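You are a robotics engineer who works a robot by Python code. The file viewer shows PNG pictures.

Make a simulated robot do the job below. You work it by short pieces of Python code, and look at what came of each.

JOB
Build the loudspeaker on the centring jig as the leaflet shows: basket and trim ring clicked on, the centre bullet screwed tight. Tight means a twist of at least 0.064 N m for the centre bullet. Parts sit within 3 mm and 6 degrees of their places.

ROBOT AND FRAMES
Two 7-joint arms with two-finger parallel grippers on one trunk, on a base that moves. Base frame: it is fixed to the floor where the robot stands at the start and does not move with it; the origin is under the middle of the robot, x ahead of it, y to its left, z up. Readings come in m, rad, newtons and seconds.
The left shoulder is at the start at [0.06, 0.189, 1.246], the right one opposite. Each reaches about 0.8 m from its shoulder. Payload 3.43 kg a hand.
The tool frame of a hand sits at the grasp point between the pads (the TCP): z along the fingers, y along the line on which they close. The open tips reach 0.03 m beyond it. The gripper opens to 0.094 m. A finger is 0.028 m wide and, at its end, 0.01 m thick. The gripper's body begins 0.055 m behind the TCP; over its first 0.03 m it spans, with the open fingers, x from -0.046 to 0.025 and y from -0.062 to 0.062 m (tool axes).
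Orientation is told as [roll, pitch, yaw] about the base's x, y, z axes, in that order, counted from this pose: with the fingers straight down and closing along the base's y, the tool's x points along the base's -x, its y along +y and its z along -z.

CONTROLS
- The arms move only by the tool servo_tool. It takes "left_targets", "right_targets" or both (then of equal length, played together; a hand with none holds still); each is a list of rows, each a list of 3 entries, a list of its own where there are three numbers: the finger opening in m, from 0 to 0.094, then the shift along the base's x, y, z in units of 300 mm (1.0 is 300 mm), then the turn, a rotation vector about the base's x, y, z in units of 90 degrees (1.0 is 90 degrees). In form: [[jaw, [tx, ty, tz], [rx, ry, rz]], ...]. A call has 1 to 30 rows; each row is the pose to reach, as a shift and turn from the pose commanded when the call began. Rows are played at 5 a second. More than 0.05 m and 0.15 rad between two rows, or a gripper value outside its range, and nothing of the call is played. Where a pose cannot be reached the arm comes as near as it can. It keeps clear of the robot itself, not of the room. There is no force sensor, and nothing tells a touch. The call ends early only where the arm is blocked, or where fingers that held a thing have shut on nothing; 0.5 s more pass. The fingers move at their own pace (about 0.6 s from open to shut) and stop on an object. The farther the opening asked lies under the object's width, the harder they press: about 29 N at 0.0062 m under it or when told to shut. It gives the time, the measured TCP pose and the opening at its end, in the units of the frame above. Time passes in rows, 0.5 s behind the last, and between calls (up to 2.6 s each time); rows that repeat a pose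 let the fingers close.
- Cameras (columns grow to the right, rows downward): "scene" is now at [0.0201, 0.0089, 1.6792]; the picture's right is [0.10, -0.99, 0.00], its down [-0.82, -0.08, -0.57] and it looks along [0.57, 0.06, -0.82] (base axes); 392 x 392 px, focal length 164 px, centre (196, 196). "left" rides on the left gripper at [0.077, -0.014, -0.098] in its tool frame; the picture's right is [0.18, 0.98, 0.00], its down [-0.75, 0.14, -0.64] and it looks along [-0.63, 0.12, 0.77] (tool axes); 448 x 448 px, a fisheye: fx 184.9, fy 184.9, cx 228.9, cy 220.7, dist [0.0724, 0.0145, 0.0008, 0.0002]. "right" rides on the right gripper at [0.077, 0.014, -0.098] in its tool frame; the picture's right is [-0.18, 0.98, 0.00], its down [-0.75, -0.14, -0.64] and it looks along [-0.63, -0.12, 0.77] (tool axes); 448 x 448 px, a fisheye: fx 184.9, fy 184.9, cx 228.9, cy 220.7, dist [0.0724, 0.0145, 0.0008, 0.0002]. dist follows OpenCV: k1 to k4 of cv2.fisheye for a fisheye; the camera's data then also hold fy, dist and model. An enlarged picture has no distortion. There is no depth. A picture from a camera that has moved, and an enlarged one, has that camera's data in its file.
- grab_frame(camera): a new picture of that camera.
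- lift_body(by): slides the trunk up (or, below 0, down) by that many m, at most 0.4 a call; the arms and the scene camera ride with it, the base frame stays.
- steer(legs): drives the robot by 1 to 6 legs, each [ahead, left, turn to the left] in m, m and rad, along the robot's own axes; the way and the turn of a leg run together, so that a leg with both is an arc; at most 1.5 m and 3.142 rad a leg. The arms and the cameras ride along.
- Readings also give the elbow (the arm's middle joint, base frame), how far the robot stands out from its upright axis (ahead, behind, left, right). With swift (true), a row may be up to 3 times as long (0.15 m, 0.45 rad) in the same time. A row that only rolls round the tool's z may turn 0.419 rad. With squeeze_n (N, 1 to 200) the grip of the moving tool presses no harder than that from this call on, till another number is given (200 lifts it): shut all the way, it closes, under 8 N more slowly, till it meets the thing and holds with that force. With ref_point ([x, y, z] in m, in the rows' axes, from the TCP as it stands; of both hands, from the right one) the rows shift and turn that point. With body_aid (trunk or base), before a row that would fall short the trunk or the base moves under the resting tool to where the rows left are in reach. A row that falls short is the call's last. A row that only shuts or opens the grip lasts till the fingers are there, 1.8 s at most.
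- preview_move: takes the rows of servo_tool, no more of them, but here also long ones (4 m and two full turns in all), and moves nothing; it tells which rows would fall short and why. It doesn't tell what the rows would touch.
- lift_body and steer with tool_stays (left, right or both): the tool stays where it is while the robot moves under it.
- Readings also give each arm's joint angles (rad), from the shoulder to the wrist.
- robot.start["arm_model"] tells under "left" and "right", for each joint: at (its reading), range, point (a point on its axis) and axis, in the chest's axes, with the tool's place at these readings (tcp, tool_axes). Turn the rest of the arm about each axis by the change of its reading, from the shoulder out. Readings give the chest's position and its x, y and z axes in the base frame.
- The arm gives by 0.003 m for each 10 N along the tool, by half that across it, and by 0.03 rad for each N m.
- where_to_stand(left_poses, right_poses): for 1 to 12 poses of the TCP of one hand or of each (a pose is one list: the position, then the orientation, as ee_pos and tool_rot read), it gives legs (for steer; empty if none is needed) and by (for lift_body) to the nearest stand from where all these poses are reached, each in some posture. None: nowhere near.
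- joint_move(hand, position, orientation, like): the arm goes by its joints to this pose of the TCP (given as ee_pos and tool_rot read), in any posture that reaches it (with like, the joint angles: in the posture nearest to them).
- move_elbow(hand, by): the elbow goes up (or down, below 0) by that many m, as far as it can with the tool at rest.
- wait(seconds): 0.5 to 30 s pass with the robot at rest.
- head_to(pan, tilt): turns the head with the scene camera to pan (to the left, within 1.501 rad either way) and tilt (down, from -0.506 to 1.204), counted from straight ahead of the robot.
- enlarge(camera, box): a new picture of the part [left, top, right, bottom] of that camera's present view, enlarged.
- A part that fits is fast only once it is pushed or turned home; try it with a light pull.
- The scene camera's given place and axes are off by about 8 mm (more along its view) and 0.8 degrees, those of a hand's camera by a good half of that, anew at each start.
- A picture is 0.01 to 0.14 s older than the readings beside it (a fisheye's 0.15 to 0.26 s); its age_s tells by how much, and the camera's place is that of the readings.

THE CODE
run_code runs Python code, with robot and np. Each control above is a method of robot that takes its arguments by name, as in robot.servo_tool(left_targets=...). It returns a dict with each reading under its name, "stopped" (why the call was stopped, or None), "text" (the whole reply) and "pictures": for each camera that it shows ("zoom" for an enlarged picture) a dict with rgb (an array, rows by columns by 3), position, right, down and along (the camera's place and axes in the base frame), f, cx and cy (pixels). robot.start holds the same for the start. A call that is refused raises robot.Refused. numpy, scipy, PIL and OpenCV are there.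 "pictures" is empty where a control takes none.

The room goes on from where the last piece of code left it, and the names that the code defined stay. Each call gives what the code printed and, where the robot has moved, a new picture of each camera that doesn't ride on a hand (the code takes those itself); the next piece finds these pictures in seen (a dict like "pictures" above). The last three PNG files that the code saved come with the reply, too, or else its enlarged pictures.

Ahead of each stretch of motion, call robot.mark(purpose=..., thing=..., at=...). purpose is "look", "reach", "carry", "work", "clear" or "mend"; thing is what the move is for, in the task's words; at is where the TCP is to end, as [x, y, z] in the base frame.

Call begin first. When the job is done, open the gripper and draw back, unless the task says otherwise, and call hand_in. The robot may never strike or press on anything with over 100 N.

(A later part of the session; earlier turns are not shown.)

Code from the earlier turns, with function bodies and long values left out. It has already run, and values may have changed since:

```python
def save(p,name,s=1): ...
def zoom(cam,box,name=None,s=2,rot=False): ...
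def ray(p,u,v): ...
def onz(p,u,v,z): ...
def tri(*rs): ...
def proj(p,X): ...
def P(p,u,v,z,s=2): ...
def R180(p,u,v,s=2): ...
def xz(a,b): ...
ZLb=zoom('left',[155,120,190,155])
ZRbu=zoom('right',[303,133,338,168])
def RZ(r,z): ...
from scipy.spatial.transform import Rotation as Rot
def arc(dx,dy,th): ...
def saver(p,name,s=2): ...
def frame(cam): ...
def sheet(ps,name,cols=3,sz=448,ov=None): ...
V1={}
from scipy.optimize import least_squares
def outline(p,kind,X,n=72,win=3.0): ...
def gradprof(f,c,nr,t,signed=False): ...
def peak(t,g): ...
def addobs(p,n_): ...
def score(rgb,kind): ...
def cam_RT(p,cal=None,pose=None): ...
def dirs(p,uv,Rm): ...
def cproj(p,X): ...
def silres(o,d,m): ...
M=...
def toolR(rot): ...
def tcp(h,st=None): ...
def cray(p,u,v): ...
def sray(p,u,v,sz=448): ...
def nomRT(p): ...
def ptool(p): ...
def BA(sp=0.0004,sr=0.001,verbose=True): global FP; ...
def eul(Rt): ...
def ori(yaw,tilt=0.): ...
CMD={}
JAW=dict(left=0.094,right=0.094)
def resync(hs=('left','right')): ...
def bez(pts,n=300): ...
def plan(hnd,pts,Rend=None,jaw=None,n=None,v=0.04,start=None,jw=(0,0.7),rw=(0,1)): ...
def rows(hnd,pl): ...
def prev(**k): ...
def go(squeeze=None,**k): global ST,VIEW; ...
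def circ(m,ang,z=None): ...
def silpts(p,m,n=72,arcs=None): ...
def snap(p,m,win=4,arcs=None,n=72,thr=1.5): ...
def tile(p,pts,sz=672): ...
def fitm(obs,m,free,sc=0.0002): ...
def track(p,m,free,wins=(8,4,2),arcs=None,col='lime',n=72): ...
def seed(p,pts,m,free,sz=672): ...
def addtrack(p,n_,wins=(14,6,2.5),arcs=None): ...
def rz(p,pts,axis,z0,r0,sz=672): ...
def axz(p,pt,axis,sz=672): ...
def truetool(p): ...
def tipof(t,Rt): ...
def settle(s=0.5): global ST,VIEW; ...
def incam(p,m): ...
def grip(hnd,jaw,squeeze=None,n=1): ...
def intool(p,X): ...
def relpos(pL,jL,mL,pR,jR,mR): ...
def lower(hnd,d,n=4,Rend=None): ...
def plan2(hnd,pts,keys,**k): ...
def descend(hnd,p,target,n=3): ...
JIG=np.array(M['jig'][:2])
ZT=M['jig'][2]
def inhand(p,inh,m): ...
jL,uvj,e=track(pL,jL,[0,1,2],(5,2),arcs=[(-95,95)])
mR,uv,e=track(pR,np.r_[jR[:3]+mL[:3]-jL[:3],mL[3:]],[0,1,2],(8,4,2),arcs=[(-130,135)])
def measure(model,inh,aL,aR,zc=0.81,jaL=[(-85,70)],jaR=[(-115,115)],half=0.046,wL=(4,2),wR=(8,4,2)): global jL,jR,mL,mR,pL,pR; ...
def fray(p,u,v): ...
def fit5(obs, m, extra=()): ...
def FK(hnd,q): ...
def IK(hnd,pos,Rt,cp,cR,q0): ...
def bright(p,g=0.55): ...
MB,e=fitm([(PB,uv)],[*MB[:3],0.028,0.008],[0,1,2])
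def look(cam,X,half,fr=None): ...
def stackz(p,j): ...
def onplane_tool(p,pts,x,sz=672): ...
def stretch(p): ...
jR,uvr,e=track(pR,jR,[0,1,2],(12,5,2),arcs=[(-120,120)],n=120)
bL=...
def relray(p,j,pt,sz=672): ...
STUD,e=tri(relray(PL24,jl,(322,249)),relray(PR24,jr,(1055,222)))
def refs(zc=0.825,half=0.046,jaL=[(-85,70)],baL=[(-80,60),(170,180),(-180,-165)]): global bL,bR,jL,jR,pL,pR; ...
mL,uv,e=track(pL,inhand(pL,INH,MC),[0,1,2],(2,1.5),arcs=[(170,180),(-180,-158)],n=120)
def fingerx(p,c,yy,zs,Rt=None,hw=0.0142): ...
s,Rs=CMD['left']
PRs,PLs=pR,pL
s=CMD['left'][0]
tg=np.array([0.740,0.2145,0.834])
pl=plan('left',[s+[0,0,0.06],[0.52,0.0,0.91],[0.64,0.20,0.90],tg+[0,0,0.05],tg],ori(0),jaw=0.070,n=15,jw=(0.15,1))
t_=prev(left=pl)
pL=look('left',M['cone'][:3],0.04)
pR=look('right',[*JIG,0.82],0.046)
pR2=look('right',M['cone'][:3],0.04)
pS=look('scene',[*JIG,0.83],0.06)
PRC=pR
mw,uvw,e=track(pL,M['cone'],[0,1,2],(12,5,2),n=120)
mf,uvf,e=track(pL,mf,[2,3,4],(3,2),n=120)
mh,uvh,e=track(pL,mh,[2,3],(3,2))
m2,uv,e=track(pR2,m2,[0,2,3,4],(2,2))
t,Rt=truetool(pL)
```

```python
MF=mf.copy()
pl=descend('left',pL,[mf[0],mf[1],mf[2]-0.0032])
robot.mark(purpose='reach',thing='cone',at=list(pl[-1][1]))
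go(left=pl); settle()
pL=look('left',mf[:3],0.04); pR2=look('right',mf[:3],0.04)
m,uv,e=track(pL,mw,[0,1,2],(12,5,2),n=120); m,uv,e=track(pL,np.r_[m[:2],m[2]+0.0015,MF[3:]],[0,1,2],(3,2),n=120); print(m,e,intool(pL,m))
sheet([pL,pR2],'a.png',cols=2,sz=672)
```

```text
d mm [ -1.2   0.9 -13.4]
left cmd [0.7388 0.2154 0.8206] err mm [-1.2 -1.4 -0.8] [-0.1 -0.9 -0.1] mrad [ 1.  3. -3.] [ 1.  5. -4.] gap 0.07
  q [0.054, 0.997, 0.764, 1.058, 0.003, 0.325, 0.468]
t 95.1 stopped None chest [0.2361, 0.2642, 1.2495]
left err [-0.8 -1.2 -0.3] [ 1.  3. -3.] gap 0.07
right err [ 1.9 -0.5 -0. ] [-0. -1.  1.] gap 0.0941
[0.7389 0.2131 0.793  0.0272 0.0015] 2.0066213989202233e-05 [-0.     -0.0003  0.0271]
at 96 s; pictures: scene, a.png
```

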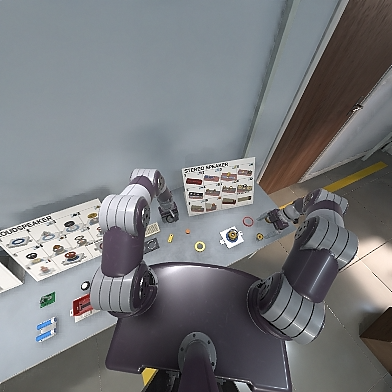

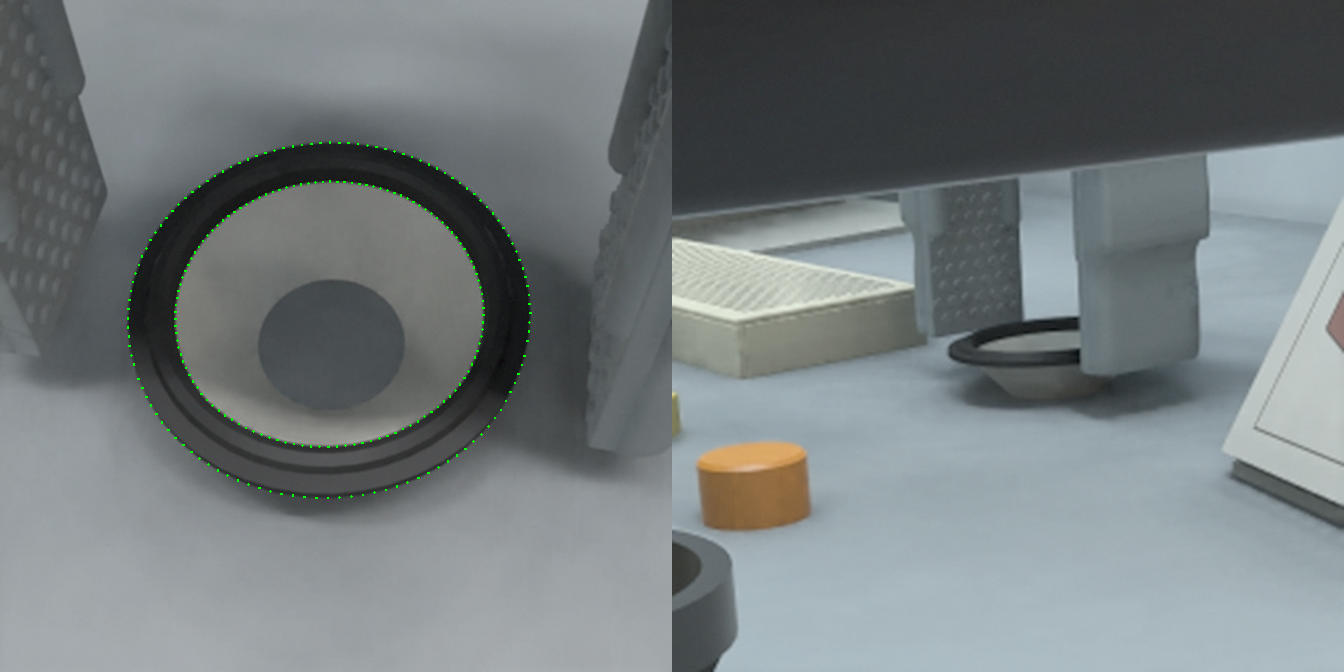

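```python
robot.mark(purpose='reach',thing='cone',at=list(CMD['left'][0]))
grip('left',0.0,squeeze=12); settle()
pL=look('left',mf[:3],0.04); pR2=look('right',mf[:3],0.04)
AF=[(-180,-120),(-75,60),(135,180)]
m1,uvw,e=track(pL,mw,[0,1,2],(12,5,2),n=120); m,uv,e=track(pL,np.r_[m1[:2],m1[2]+0.0015,MF[3:]],[0,1,2],(3,2),arcs=AF,n=120); INH=intool(pL,m); print(m,e,INH,fit5([(pL,uv,(0,*MF[3:]))],m))
sheet([pL,pR2],'a.png',cols=2,sz=672)
```

```text
left cmd [0.7388 0.2154 0.8206] err mm [ 0.1 -0.1  0.3] [-0.5 -1.  -0.6] mrad [ 5. -0. -1.] [ 1. -0. -2.] gap 0.0532
  q [0.054, 0.993, 0.766, 1.061, -0.007, 0.319, 0.478]
t 96.9 stopped None chest [0.2361, 0.2642, 1.2495]
left err [ 0.  -0.   0.3] [ 5. -0. -1.] gap 0.0532
right err [ 1.9 -0.5 -0. ] [-0. -1.  1.] gap 0.0941
[0.7381 0.2143 0.7941 0.0272 0.0015] 9.157280884986713e-05 [ 0.0001 -0.0002  0.0259] (array([0.7383, 0.2143, 0.7937]), array([ 1.1371, -0.1192]), 0.019)
at 97 s; pictures: scene, a.png
```

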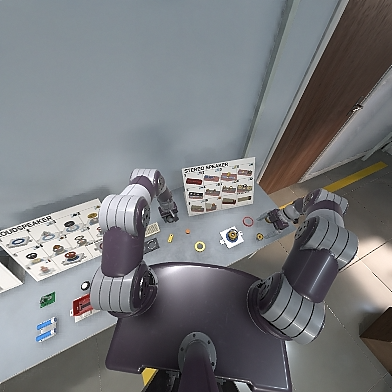

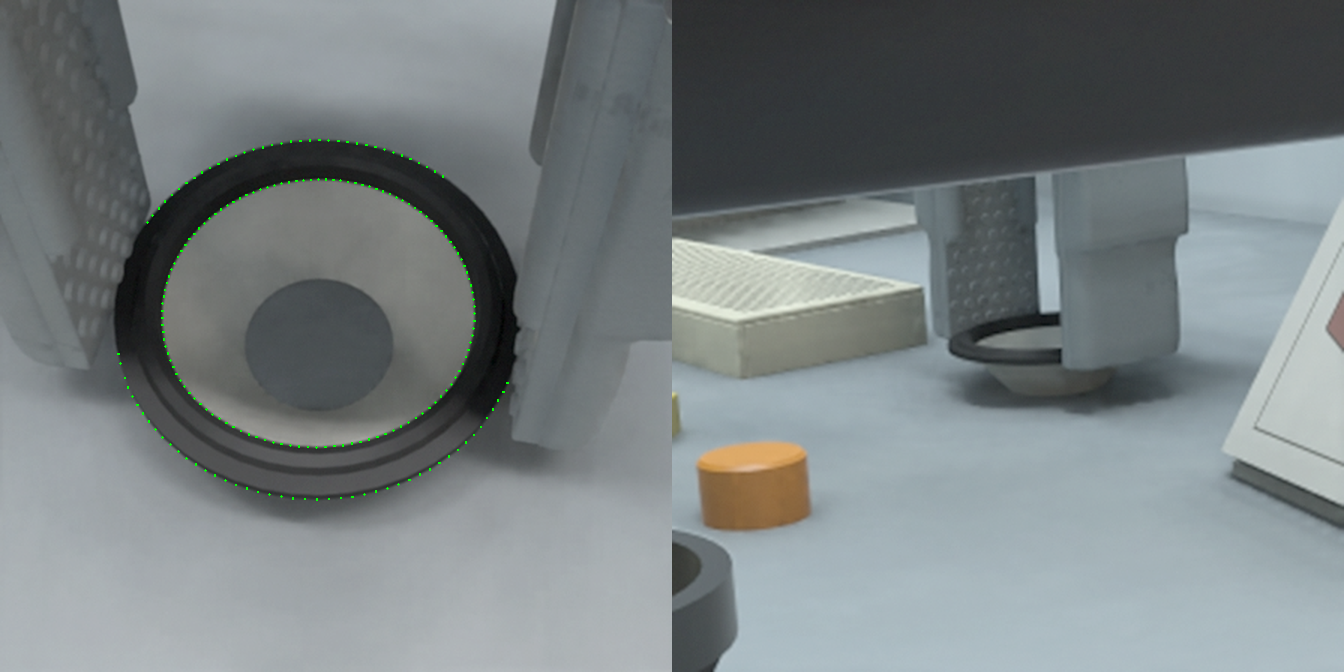

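```python
INH=np.array([0,-0.0002,0.0262]); ERR=np.array([0.0003,-0.0008,-0.0003])
Rj=ori(-15,0); tg=np.array([JIG[0]-0.0003,JIG[1]-0.0003,ZT+0.053])-Rj@INH-ERR
s=CMD['left'][0]
pl=plan('left',[s+[0,0,0.07],[0.64,0.20,0.90],[0.52,0.0,0.92],tg+[0,0,0.05],tg],Rj,n=16)
print(np.array([x[1] for x in pl])[[0,1,2,3,4,5,-4,-3,-2,-1]])
t_=prev(left=pl); print(t_); assert t_.startswith('every')
robot.mark(purpose='carry',thing='cone',at=list(tg))
go(left=pl); settle()
X=measure(MF,INH,AF,[(-135,-40),(40,135)],zc=0.828,jaL=[(-85,75)],wL=(4,2),wR=(6,3,2))
uvR=snap(pR,mR,3,[(-135,-40),(40,135)],120); print(fit5([(pR,uvR,(0,*MF[3:]))],mR),fit5([(pL,snap(pL,mL,3,AF,120),(0,*MF[3:]))],mL))
j0,_,e=track(PRC,jR,[0,1,2],(10,4,2),arcs=[(-115,115)],n=120); tb,_,e=track(PRC,np.r_[j0[:2]+STUD[:2],j0[2]+0.0359,0.00845,0],[0,2],(5,2),arcs=[(-100,100)]); print('tube',(tb-j0)[:3]*1000,e)
```

```text
[[ 0.7371  0.215   0.8341]
 [ 0.7293  0.2122  0.8508]
 [ 0.7136  0.2043  0.8661]
 [ 0.6933  0.1908  0.8779]
 [ 0.6708  0.1729  0.8869]
 [ 0.6476  0.1515  0.8941]
 [ 0.5102 -0.0268  0.9088]
 [ 0.499  -0.0463  0.9025]
 [ 0.4925 -0.0583  0.89  ]
 [ 0.4913 -0.0607  0.8768]]
every row is in reach
left cmd [ 0.4913 -0.0607  0.8768] err mm [-1.1 -1.5 -1.8] [ 0.7 -1.6 -1.4] mrad [ 2. -1.  3.] [1. 2. 3.] gap 0.0532
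  q [-0.806, 1.04, 0.576, 0.944, 0.0, 0.579, 1.075]
t 101.0 stopped None chest [0.2347, 0.2631, 1.2491]
left err [-1.1 -1.4 -1.4] [0. 0. 3.] gap 0.0532
right err [ 1.7 -0.9 -0.2] [ 2. -1.  1.] gap 0.0941
in hand [-0.     -0.0001  0.0263]
fit mm [0.025 0.102 0.046 0.232]
left ref [ 0.4916 -0.0613  0.7975] single view rel mm [ 0.32 -1.11 51.91]
right ref [ 0.4913 -0.0615  0.7971] single view rel mm [-0.6  -5.11 51.87]
triangulated rel mm [ 0.81 -1.11 50.97] miss [0.07 0.07]
(array([ 0.4916, -0.0639,  0.8483]), array([ 1.1887, -0.2732]), 0.017) (array([ 0.4919, -0.0626,  0.8494]), array([ 1.1868, -0.1113]), 0.037)
tube [-0.2048 -0.2952 35.1769] 6.582343227295312e-05
at 102 s; pictures: scene, a.png
```

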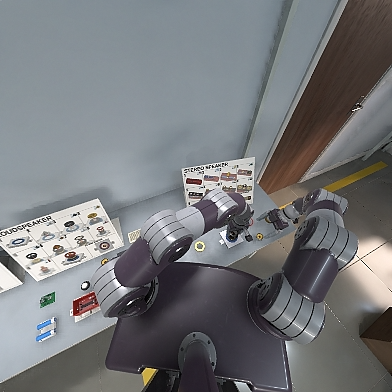

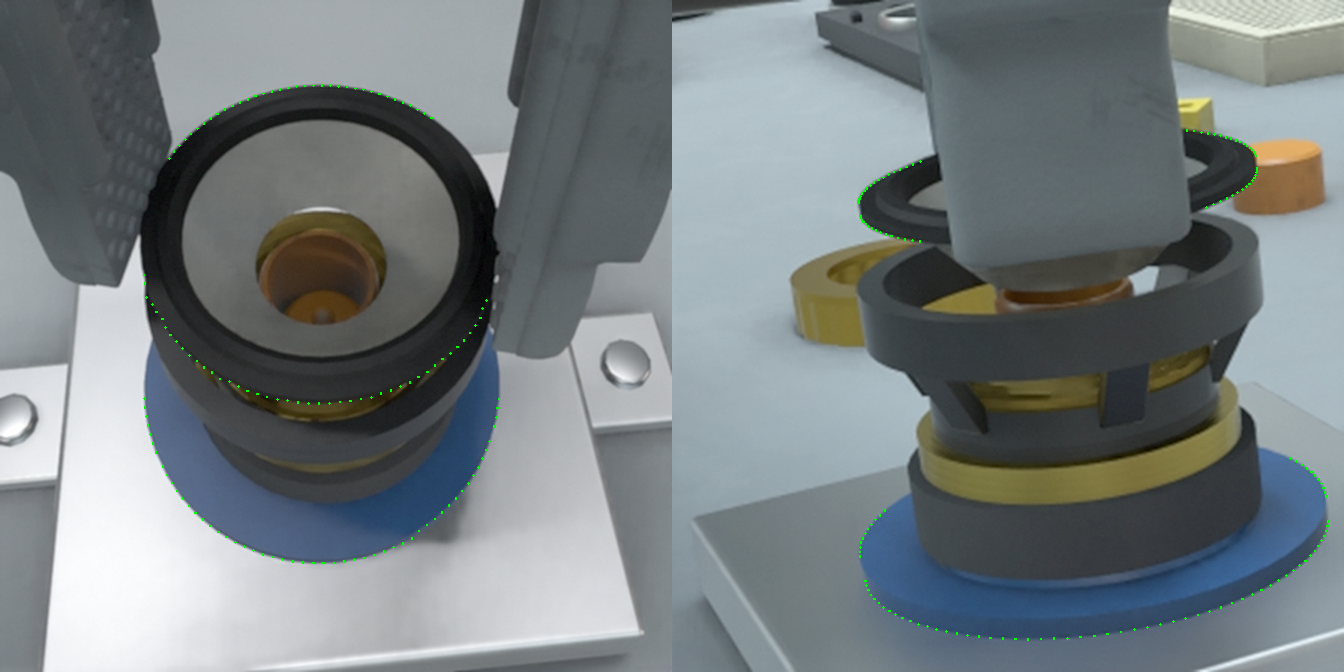

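```python
pl=lower('left',[-0.0011,0.00055,-0.0083],n=4)
robot.mark(purpose='carry',thing='cone',at=list(pl[-1][1]))
go(left=pl); settle()
X=measure(MF,INH,AF,[(-135,-40),(40,135)],zc=0.828,jaL=[(-80,65)],wL=(4,2),wR=(4,3,2))
m1,uvw,e=track(pL,np.r_[mL[:2],mL[2]-0.0015,mw[3:]],[0,1,2],(4,2),n=120); print((m1-jL)[:3]*1000,fit5([(pL,uvw,(0,mw[3],0))],m1))
```

```text
left cmd [ 0.4902 -0.0602  0.8685] err mm [-0.9 -1.3 -0.1] [ 0.1 -0.8  0.5] mrad [0. 0. 3.] [-1.  1.  2.] gap 0.0532
  q [-0.808, 1.061, 0.574, 0.932, 0.0, 0.572, 1.077]
t 102.5 stopped None chest [0.2346, 0.2632, 1.2491]
left err [-0.9 -1.3  0.1] [0. 0. 3.] gap 0.0532
right err [ 1.7 -0.8 -0.1] [ 2. -1.  1.] gap 0.0941
in hand [ 0.0001 -0.0001  0.026 ]
fit mm [0.026 0.109 0.05  0.135]
left ref [ 0.4911 -0.0603  0.7977] single view rel mm [-1.03 -0.77 45.6 ]
right ref [ 0.4912 -0.0613  0.7971] single view rel mm [ 3.42 13.62 41.05]
triangulated rel mm [-0.98 -0.73 44.88] miss [0.34 0.34]
[-0.7014 -0.7284 43.7774] (array([ 0.4901, -0.0611,  0.8421]), array([1.0888, 1.009 ]), 0.046)
at 103 s; pictures: scene, a.png
```

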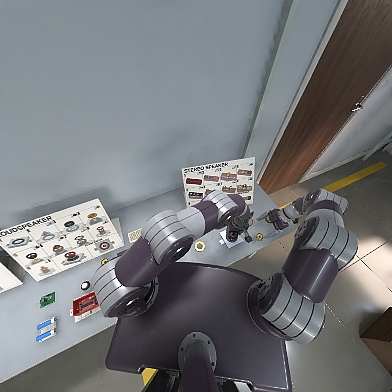

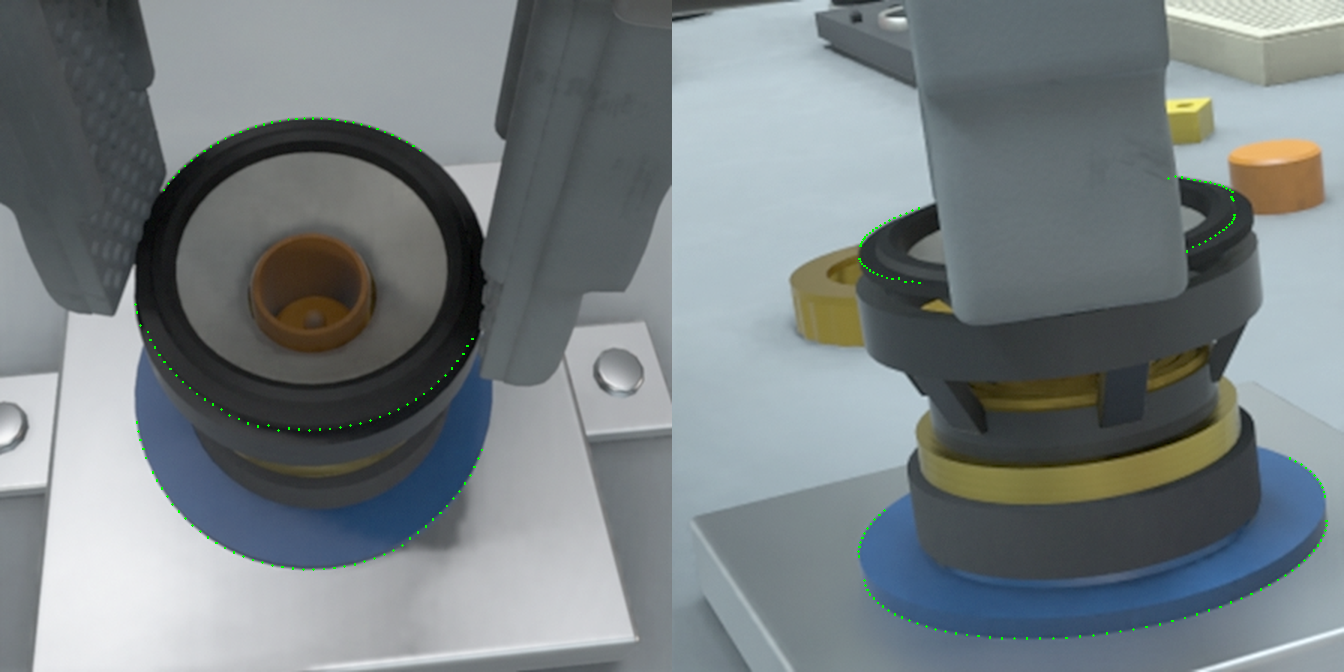

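```python
s,Rs=CMD['left']; tg=s+[0.0002,0,-0.0016]
robot.mark(purpose='carry',thing='cone',at=list(tg))
go(left=[(0.0,tg,Rs)])
robot.mark(purpose='clear',thing='cone',at=list(tg))
grip('left',0.070,squeeze=200); settle()
B=refs(zc=0.828,baL=[(-75,60)])
m1,uvw,e=track(pL,np.r_[bL[:2],bL[2]+0.0005,mw[3:]],[0,1,2],(8,4,2),n=120); print('white',(m1-bL)[:3]*1000,fit5([(pL,uvw,(0,mw[3],0))],m1))
sheet([pL,pR],'a.png',cols=2,sz=672)
```

```text
left cmd [ 0.4904 -0.0602  0.8669] err mm [ 1.3 -2.1 -1.4] [ 0.5 -1.2 -0.4] mrad [1. 2. 3.] [1. 3. 2.] gap 0.0532
  q [-0.806, 1.07, 0.571, 0.927, 0.0, 0.574, 1.075]
t 103.6 stopped None chest [0.2346, 0.2632, 1.2491]
left cmd [ 0.4904 -0.0602  0.8669] err mm [ 1.2 -2.1 -1.4] [ 0.5 -1.2 -0.5] mrad [2. 1. 3.] [3. 3. 2.] gap 0.0705
  q [-0.806, 1.072, 0.569, 0.925, 0.0, 0.576, 1.075]
t 104.1 stopped None chest [0.2346, 0.2632, 1.2491]
left err [ 1.2 -2.1 -1.4] [2. 1. 3.] gap 0.0705
right err [ 1.7 -0.8 -0.1] [ 2. -1.  1.] gap 0.0941
[0.026 0.037 0.046 0.208]
basket
left ref [ 0.4909 -0.0601  0.7972] single view rel mm [-0.97 -0.75 40.42]
right ref [ 0.4912 -0.0613  0.7971] single view rel mm [ -2.65 -10.55  42.14]
triangulated rel mm [ 0.21 -0.82 39.27] miss [0.43 0.43]
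white [ 1.0578 -0.4972  0.0053] (array([ 0.4907, -0.0614,  0.8384]), array([-0.0277,  1.2918]), 0.04)
at 105 s; pictures: scene, a.png
```

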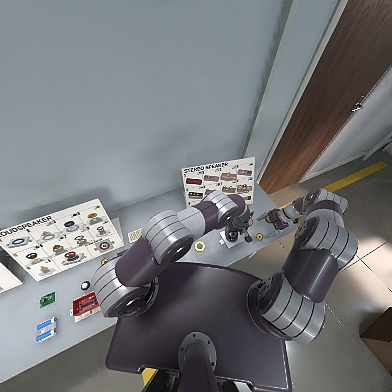

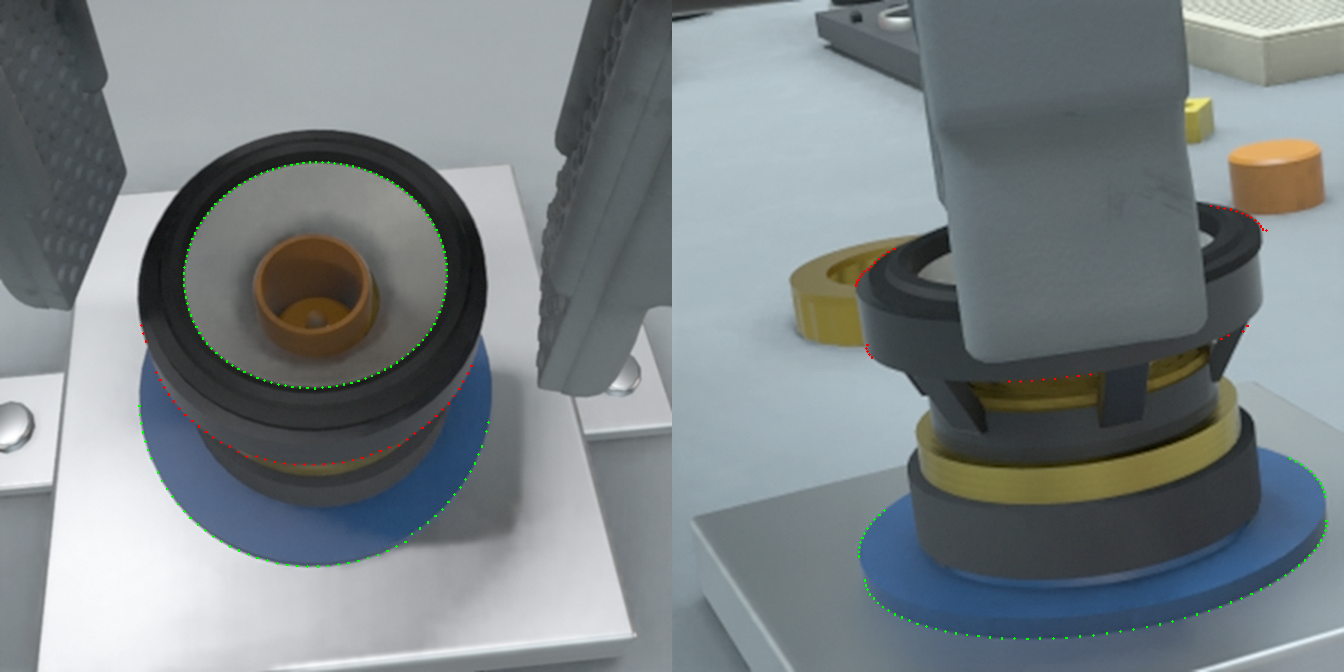

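```python
def capres(o,d,b):
    # b: x,y,z of the dome's centre, radius, z of the foot
    c=np.array(b[:3]); sph=np.linalg.norm(np.cross(c-o,d),axis=1)-b[3]
    return np.minimum(sph,silres(o,d,[b[0],b[1],b[2],b[3],b[2]-b[4]]))
obs=[]
for q in (ZLb,ZRbu):
    uv=outline(q,'yellow',[0.402,0.123,0.80]); o,Rm=cam_RT(q); obs.append((o,dirs(q,uv,Rm))); q['ov']=[(uv,'lime')]
s_=least_squares(lambda b:np.concatenate([capres(o,d,b) for o,d in obs]),[0.402,0.123,0.812,0.008,0.781],x_scale=.001); s_=least_squares(lambda b:np.concatenate([capres(o,d,b) for o,d in obs]),s_.x,x_scale=.001,loss='cauchy',f_scale=.0002); BU=s_.x; print(BU,np.median(abs(s_.fun)))
q=V1['right','trim']; mi,uv,e=track(q,np.r_[M['trim'][:3],0.0247,0],[3],(5,2),arcs=[(-70,70)]); print('trim inner lip',mi)
sL=CMD['left'][0]; tL=np.array([BU[0],BU[1],0.858]); tR=np.array([*M['trim'][:2],0.829])
pl=plan('left',[sL+[0,0,0.05],[0.45,0.06,0.91],tL+[0,0,0.04],tL],ori(8),jaw=0.034,n=12,jw=(0.3,1))
sR=CMD['right'][0]
pr=plan('right',[sR+[0.04,0,0.01],tR+[0,-0.01,0.05],tR],ori(30),jaw=0.078,n=12)
print(prev(left=pl,right=pr))
print([round(float(np.linalg.norm(a[1]-b[1])),3) for a,b in zip(pl,pr)])
sheet([ZLb,ZRbu,q],'a.png')
```

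```text
[0.4028 0.1255 0.8102 0.0076 0.7806] 7.891781935970808e-05
trim inner lip [ 0.5356 -0.2036  0.7891  0.0253  0.    ]
every row is in reach
[0.177, 0.185, 0.2, 0.219, 0.241, 0.265, 0.289, 0.312, 0.332, 0.347, 0.355, 0.356]
at 105 s; pictures: scene, a.png
```

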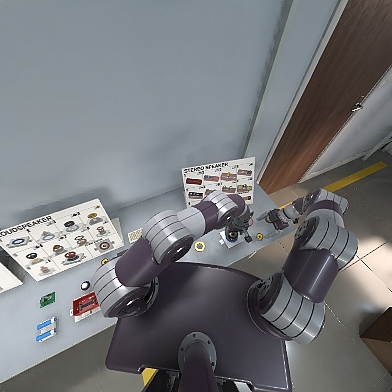

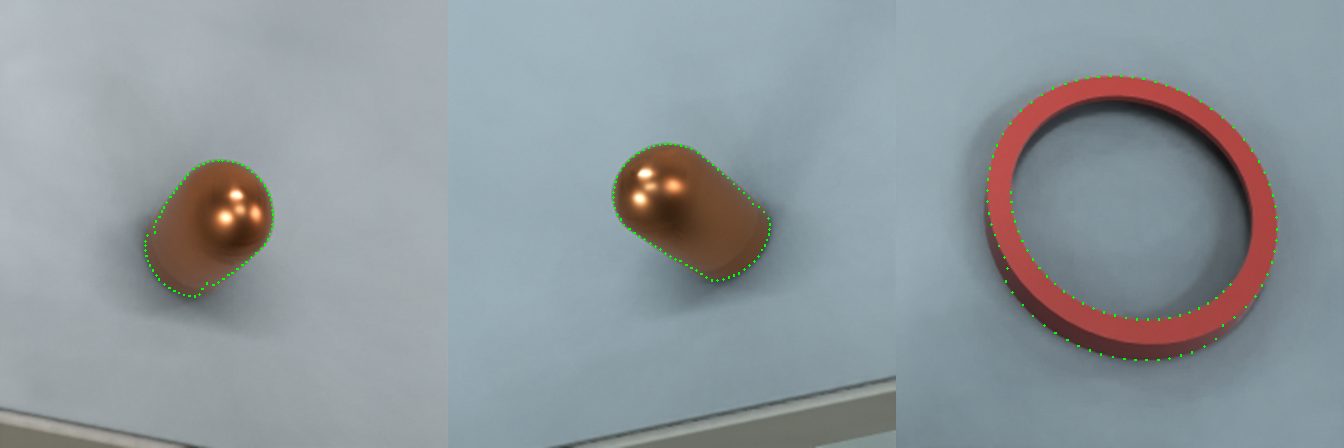

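```python
robot.mark(purpose='reach',thing='trim ring',at=list(tR))
go(left=pl,right=pr); settle()
pR=look('right',M['trim'][:3],0.045); pL=look('left',[*JIG,0.82],0.046); pB=look('left',[*BU[:2],0.80],0.03); pS=look('scene',[*JIG,0.83],0.06)
m,uv,e=track(pR,M['trim'],[0,1],(20,8),n=120); pR['ov']=[]; m,uv,e=track(pR,m,[0,1,2],(6,3,2),n=120); print(m,e,intool(pR,m),fit5([(pR,uv,(0,*m[3:]))],m))
sheet([pR,pL,pB,pS],'a.png',cols=2,sz=672)
```

```text
left cmd [0.4028 0.1255 0.858 ] err mm [-0.   0.1  0. ] [-0.7 -1.1 -0.9] mrad [ 5. -0. -5.] [ 4.  1. -6.] gap 0.0342
  q [-0.965, 0.545, 1.134, 1.45, -0.033, 0.014, 1.662]
right cmd [ 0.5356 -0.2036  0.829 ] err mm [ 0.6 -0.1 -0.1] [-0.7 -1.5  0.3] mrad [ 0. -2. -1.] [ 1. -1. -1.] gap 0.0781
  q [0.145, 1.121, 0.557, 1.035, 0.0, 0.428, -1.197]
t 107.9 stopped None chest [0.2352, 0.2653, 1.2495]
left err [-0.   0.2  0. ] [ 5. -0. -5.] gap 0.0342
right err [ 0.5 -0.1  0. ] [ 0. -2. -1.] gap 0.0781
[ 0.5337 -0.2036  0.7892  0.0302  0.0089] 1.9568213254083852e-05 [0.0004 0.0019 0.0402] (array([ 0.5337, -0.2036,  0.7892]), array([0.0579, 0.0803]), 0.014)
at 108 s; pictures: scene, a.png
```

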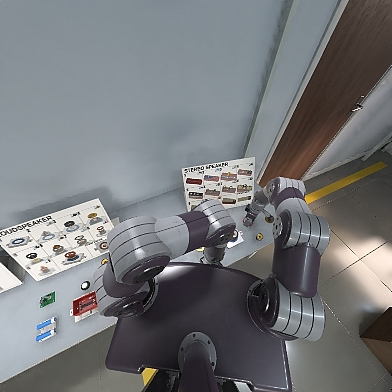

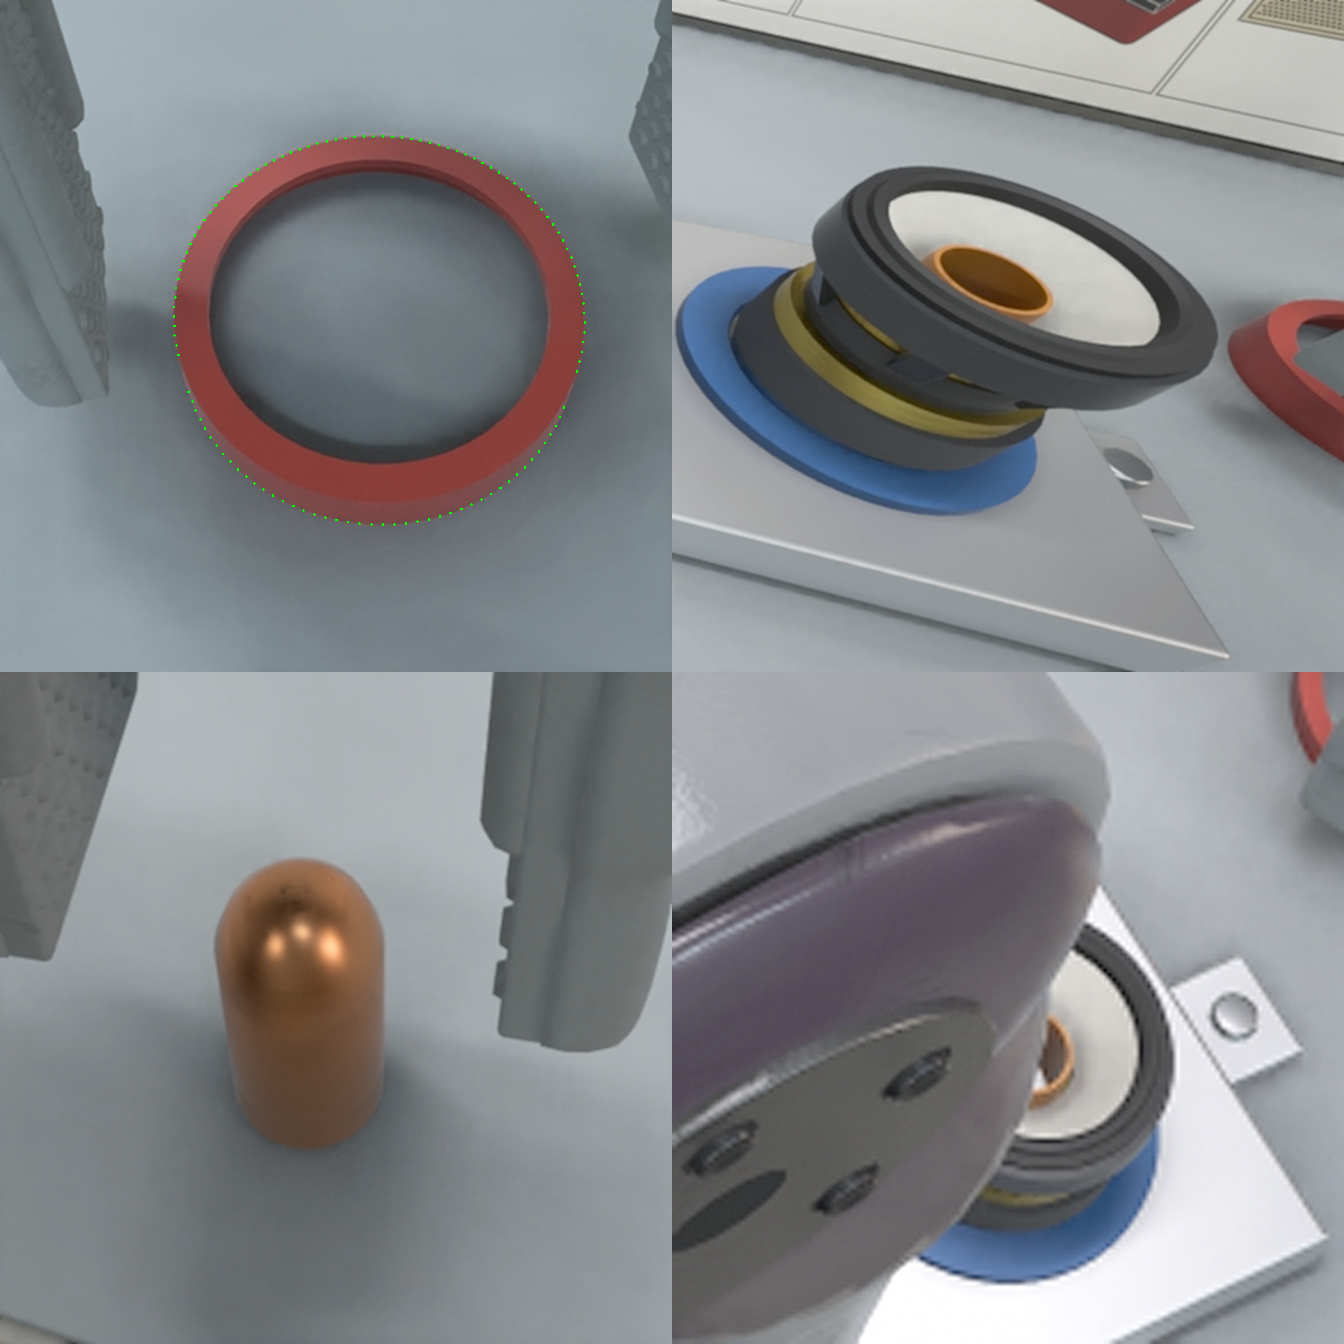

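```python
PLj=pL; PBu=pB; MTR=m.copy()
pl=descend('right',pR,[m[0],m[1],m[2]-0.007])
pl+=[pl[-1],(0.0,)+pl[-1][1:]]
robot.mark(purpose='reach',thing='trim ring',at=list(pl[-1][1]))
go(right=pl)
pR=look('right',M['trim'][:3],0.045)
AT=[(-180,-140),(-50,65),(125,180)]
m,uv,e=track(pR,inhand(pR,np.array([0,0,0.023]),MTR),[0,1,2],(10,5,2),arcs=AT,n=120); INH=intool(pR,m); print(m,e,INH,fit5([(pR,uv,(0,*m[3:]))],m))
jL,uv,e1=track(PLj,M['jig'],[0,1],(14,6),arcs=[(-100,100)]);PLj['ov']=[]; jL,uv,e1=track(PLj,jL,[0,1,2],(5,2),arcs=[(-105,105)],n=120)
bL,uv,e2=track(PLj,np.r_[jL[:2]-0.0006,jL[2]+0.0391,MB[3:]],[0,1,2],(6,3,2),arcs=[(-100,100)],n=120,col='red')
cw,uv,e3=track(PLj,np.r_[jL[:2]-0.0006,jL[2]+0.040,mw[3:]],[0,1,2],(6,3,2),arcs=[(-180,-90),(90,180)],n=120,col='blue'); print(jL,(bL-jL)[:3]*1000,(cw-jL)[:3]*1000,e1,e2,e3)
sheet([pR,PLj],'a.png',cols=2,sz=672)
```

```text
d mm [ -1.3   1.5 -17.2]
right cmd [ 0.5344 -0.2022  0.8118] err mm [0.3 1.1 0.3] [0.5 1.2 0.4] mrad [-4.  2. -2.] [-4.  6. -2.] gap 0.0596
  q [0.138, 1.178, 0.548, 0.997, -0.014, 0.419, -1.176]
t 110.3 stopped None chest [0.2352, 0.2655, 1.2495]
[ 0.5336 -0.2017  0.7898  0.0302  0.0089] 8.585527753589631e-05 [0.0013 0.     0.0224] (array([ 0.5335, -0.2015,  0.7901]), array([-1.0464,  0.1271]), 0.017)
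[ 0.4907 -0.0617  0.7971  0.034   0.0031] [-0.4795 -0.6994 38.9039] [-0.9539  0.4847 40.0532] 3.397994523973019e-05 5.8535485856429925e-05 1.688538471766865e-06
at 110 s; pictures: scene, a.png
```

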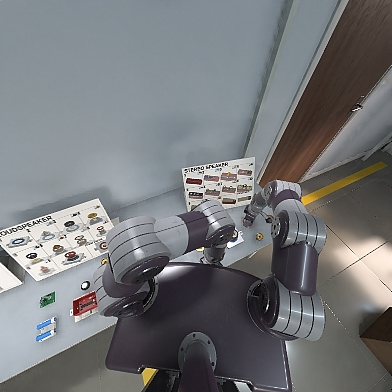

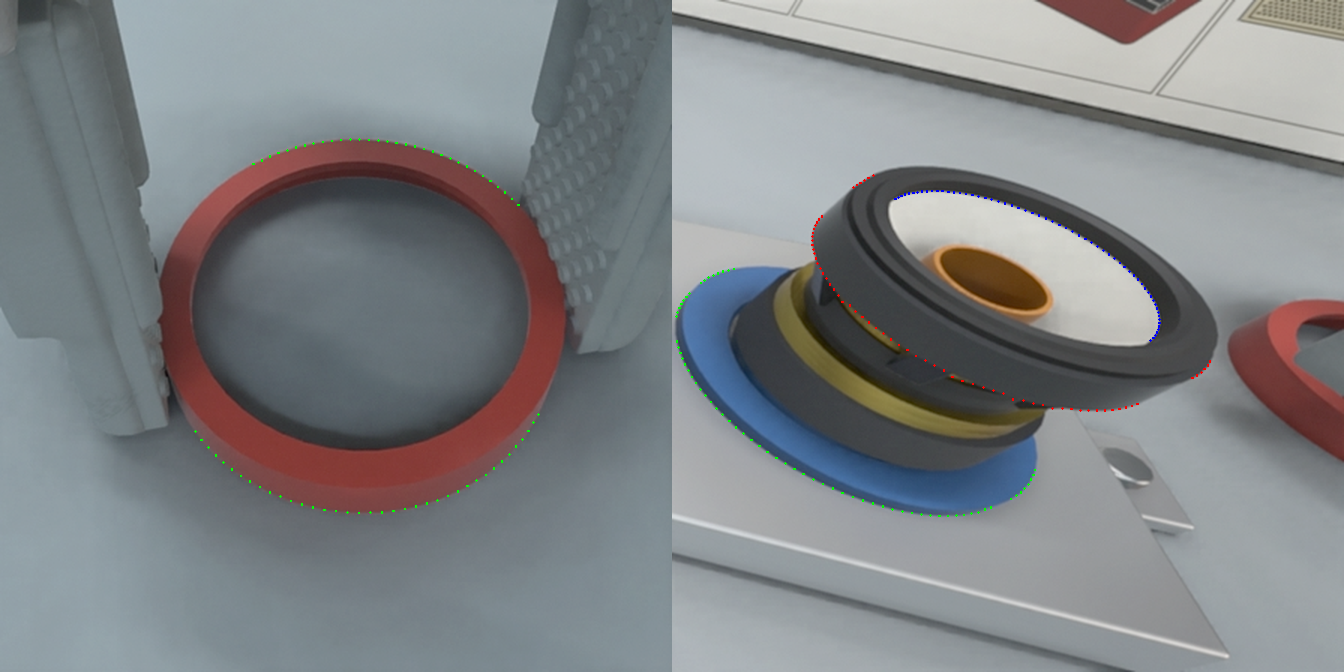

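```python
Rj=Rot.from_rotvec(np.radians([0.9,-0.05,0])).as_matrix()@ori(30); tg=np.array([JIG[0]-0.001,JIG[1]-0.0007,ZT+0.056])-Rj@INH
s=CMD['right'][0]
pl=plan('right',[s+[0,0,0.08],[0.51,-0.12,0.915],tg+[0,0,0.04],tg],Rj,n=12)
print(np.array([x[1] for x in pl]))
t_=prev(right=pl); print(t_); assert t_.startswith('every')
robot.mark(purpose='carry',thing='trim ring',at=list(tg))
go(right=pl); settle()
def measureR(wR=(4,2),wL=(8,4,2),jaR=[(-55,70)]):
    global pL,pR,jL,jR,mL,mR,uvL_,uvR_
    pL=look('left',[*JIG,0.822],0.052); pR=look('right',[*JIG,0.828],0.05)
    jR,uvj,e=track(pR,M['jig'],[0,1],(14,6),arcs=jaR);pR['ov']=[]; jR,uvj,e1=track(pR,jR,[0,1,2],(5,2),arcs=jaR,n=120)
    mR,uvR_,e2=track(pR,inhand(pR,INH,MTR),[0,1,2],wR,arcs=AT,n=120); print('in hand',intool(pR,mR))
    jL,uvr,e3=track(pL,jL,[0,1,2],(12,5,2),arcs=[(-105,105)],n=120)
    mL,uvL_,e4=track(pL,np.r_[jL[:3]+mR[:3]-jR[:3],mR[3:]],[0,1,2],wL,arcs=[(-130,-35),(35,130)],n=120); print('fit mm',np.round(np.array([e1,e2,e3,e4])*1000,3))
    X=relpos(pL,jL,mL,pR,jR,mR); print('tilt',fit5([(pR,uvR_,(0,*MTR[3:]))],mR)[1:],fit5([(pL,uvL_,(0,*MTR[3:]))],mL)[1:]); sheet([pR,pL],'a.png',cols=2,sz=672); return X
X=measureR()
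```

```text
[[ 0.5342 -0.2017  0.8213]
 [ 0.5335 -0.1993  0.8351]
 [ 0.5317 -0.1931  0.8513]
 [ 0.5284 -0.182   0.8678]
 [ 0.5236 -0.1662  0.8822]
 [ 0.5179 -0.1472  0.8934]
 [ 0.5117 -0.1265  0.9007]
 [ 0.5054 -0.1058  0.904 ]
 [ 0.4996 -0.0865  0.9028]
 [ 0.4949 -0.0712  0.8961]
 [ 0.4924 -0.0633  0.8851]
 [ 0.492  -0.0618  0.8757]]
every row is in reach
right cmd [ 0.492  -0.0618  0.8757] err mm [2.2 0.5 1.3] [2.1 0.1 0.7] mrad [-5.  0. -2.] [-6.  2. -1.] gap 0.0596
  q [-0.108, 0.712, 0.803, 1.506, 0.07, 0.124, -1.012]
t 113.1 stopped None chest [0.2352, 0.2645, 1.2522]
left err [0.1 0.4 0. ] [ 3. -1. -5.] gap 0.0342
right err [2.3 0.7 1.2] [-5.  0. -2.] gap 0.0596
in hand [0.0015 0.0002 0.022 ]
fit mm [0.021 0.033 0.029 0.108]
left ref [ 0.4908 -0.0617  0.797 ] single view rel mm [ 0.44  0.02 56.92]
right ref [ 0.492  -0.0613  0.7972] single view rel mm [ 0.73 -0.56 57.06]
triangulated rel mm [ 0.99 -0.49 56.6 ] miss [0.03 0.03]
tilt (array([-0.1262, -0.5056]), 0.023) (array([-0.3808, -0.5811]), 0.037)
at 114 s; pictures: scene, a.png
```

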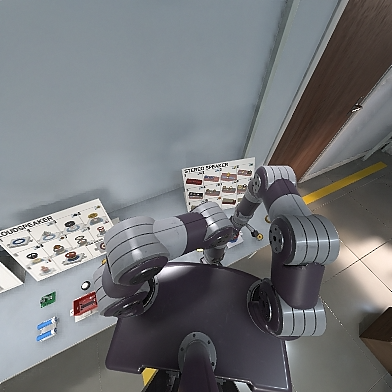

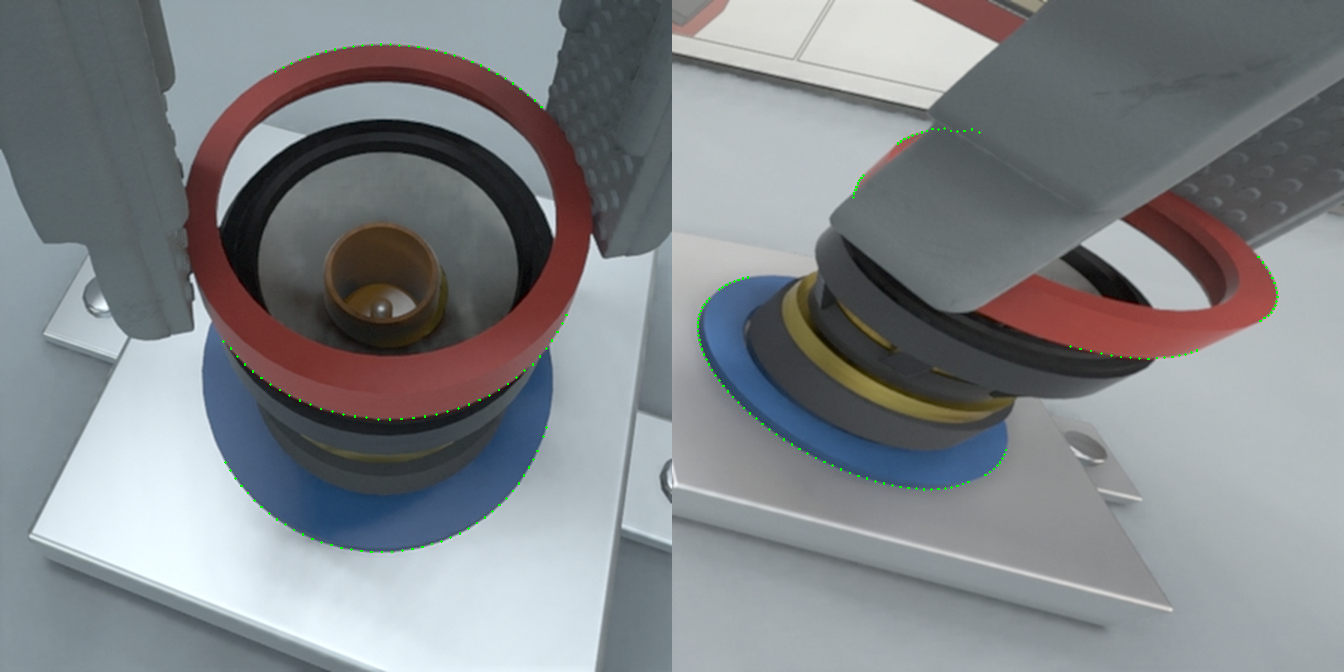

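```python
pl=lower('right',[-0.0015,-0.0002,-0.0066],n=3)
robot.mark(purpose='carry',thing='trim ring',at=list(pl[-1][1]))
go(right=pl); settle()
X=measureR()
```

```text
right cmd [ 0.4905 -0.062   0.8691] err mm [2.4 1.1 0.2] [2.6 1.3 0.1] mrad [-5.  0. -2.] [-5.  3. -2.] gap 0.0596
  q [-0.106, 0.73, 0.808, 1.492, 0.075, 0.115, -1.018]
t 114.4 stopped None chest [0.2351, 0.2647, 1.2522]
left err [0.1 0.4 0. ] [ 3. -1. -5.] gap 0.0342
right err [2.2 1.3 0.1] [-5.  0. -2.] gap 0.0596
in hand [0.0015 0.0002 0.022 ]
fit mm [0.022 0.022 0.028 0.075]
left ref [ 0.4908 -0.0617  0.797 ] single view rel mm [-0.58 -0.1  50.63]
right ref [ 0.4919 -0.0604  0.7962] single view rel mm [-0.51 -0.51 50.89]
triangulated rel mm [-0.23 -0.43 50.41] miss [0.02 0.02]
tilt (array([-0.1213, -0.2443]), 0.02) (array([-0.293 , -0.4034]), 0.029)
at 115 s; pictures: scene, a.png
```

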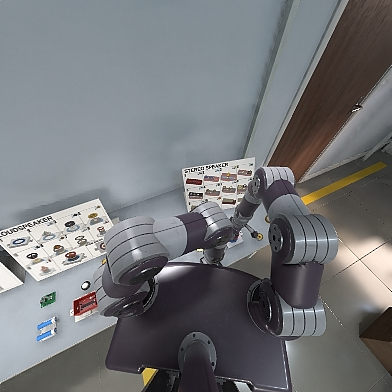

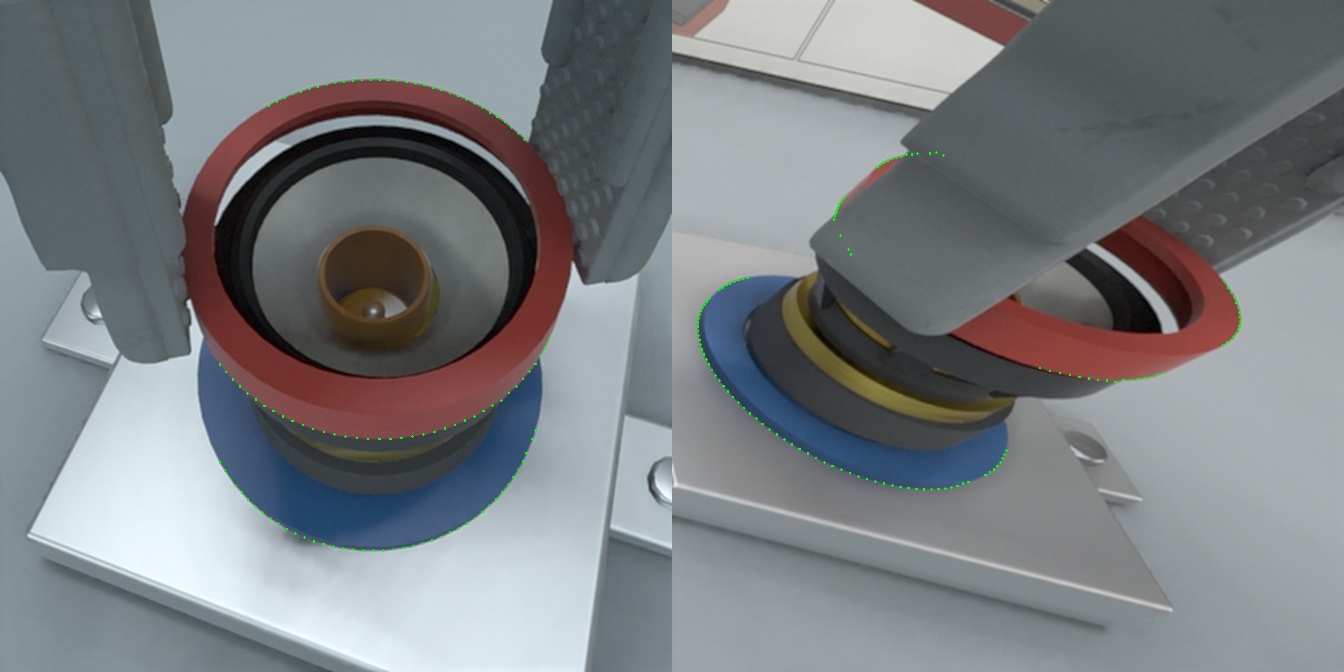

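```python
pl=lower('right',[-0.0003,-0.00027,-0.0078],n=4)
robot.mark(purpose='carry',thing='trim ring',at=list(pl[-1][1]))
go(right=pl); settle()
X=measureR(wR=(8,4,2))
```

```text
right cmd [ 0.4902 -0.0623  0.8613] err mm [1.2 0.5 2.6] [0.7 0.2 2.5] mrad [-5.  0. -2.] [-7.  1. -1.] gap 0.0596
  q [-0.105, 0.75, 0.812, 1.477, 0.08, 0.106, -1.025]
t 115.9 stopped None chest [0.235, 0.2648, 1.2523]
left err [0.1 0.5 0. ] [ 3. -1. -5.] gap 0.0342
right err [1.2 0.6 2.5] [-5.  0. -2.] gap 0.0596
in hand [0.0015 0.0002 0.0219]
fit mm [0.021 0.031 0.035 0.065]
left ref [ 0.4907 -0.0617  0.7971] single view rel mm [-1.25 -0.72 43.81]
right ref [ 0.4909 -0.0613  0.7975] single view rel mm [-1.4  -0.98 44.29]
triangulated rel mm [-1.06 -0.88 43.69] miss [0.03 0.03]
tilt (array([-0.1652, -0.2732]), 0.02) (array([-0.5633, -0.4391]), 0.038)
at 116 s; pictures: scene, a.png
```

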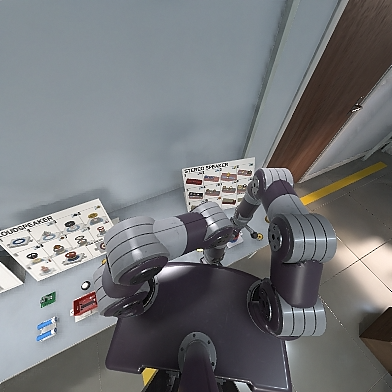

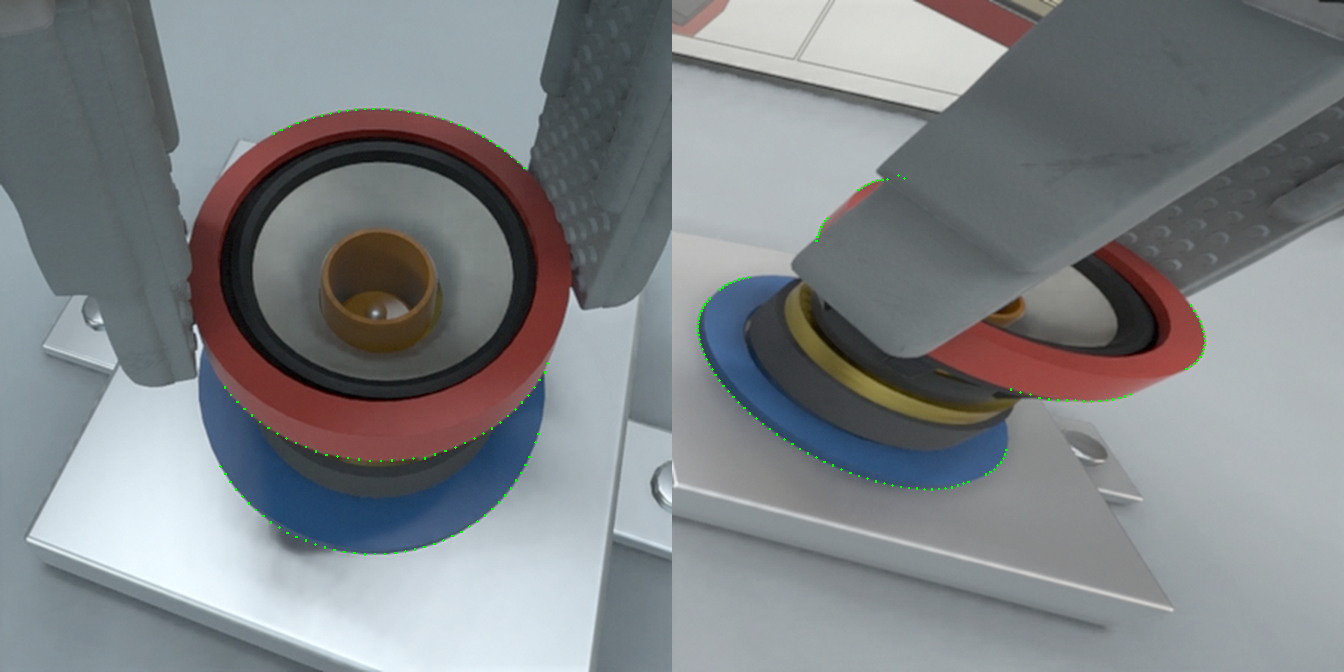

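```python
pl=lower('right',[0.0005,0.0003,-0.0062],n=5)
robot.mark(purpose='work',thing='trim ring',at=list(pl[-1][1]))
go(right=pl); settle()
X=measureR(wR=(8,4,2)); print(stackz(pL,jL)); PLpress=pL
```

```text
right cmd [ 0.4907 -0.062   0.8551] err mm [1.  0.4 7.6] [ 0.5 -0.4  7. ] mrad [-6.  2. -2.] [-7.  3. -1.] gap 0.0596
  q [-0.105, 0.761, 0.806, 1.47, 0.073, 0.11, -1.019]
t 117.6 stopped None chest [0.2321, 0.2668, 1.2513]
left err [-1.4  0.5 -0.3] [ 3. -3. -5.] gap 0.0342
right err [1.  0.4 7.6] [-5.  0. -2.] gap 0.0596
in hand [0.0014 0.0002 0.0221]
fit mm [0.02  0.024 0.035 0.074]
left ref [ 0.4917 -0.0626  0.7969] single view rel mm [-0.89 -0.54 42.91]
right ref [ 0.4909 -0.0618  0.797 ] single view rel mm [-1.03 -0.8  43.07]
triangulated rel mm [-0.77 -0.72 42.77] miss [0.05 0.05]
tilt (array([-0.1734, -0.0162]), 0.018) (array([-0.6057, -0.0114]), 0.039)
{'mag underside': np.float64(0.67), 'top underside': np.float64(11.88)}
at 118 s; pictures: scene, a.png
```

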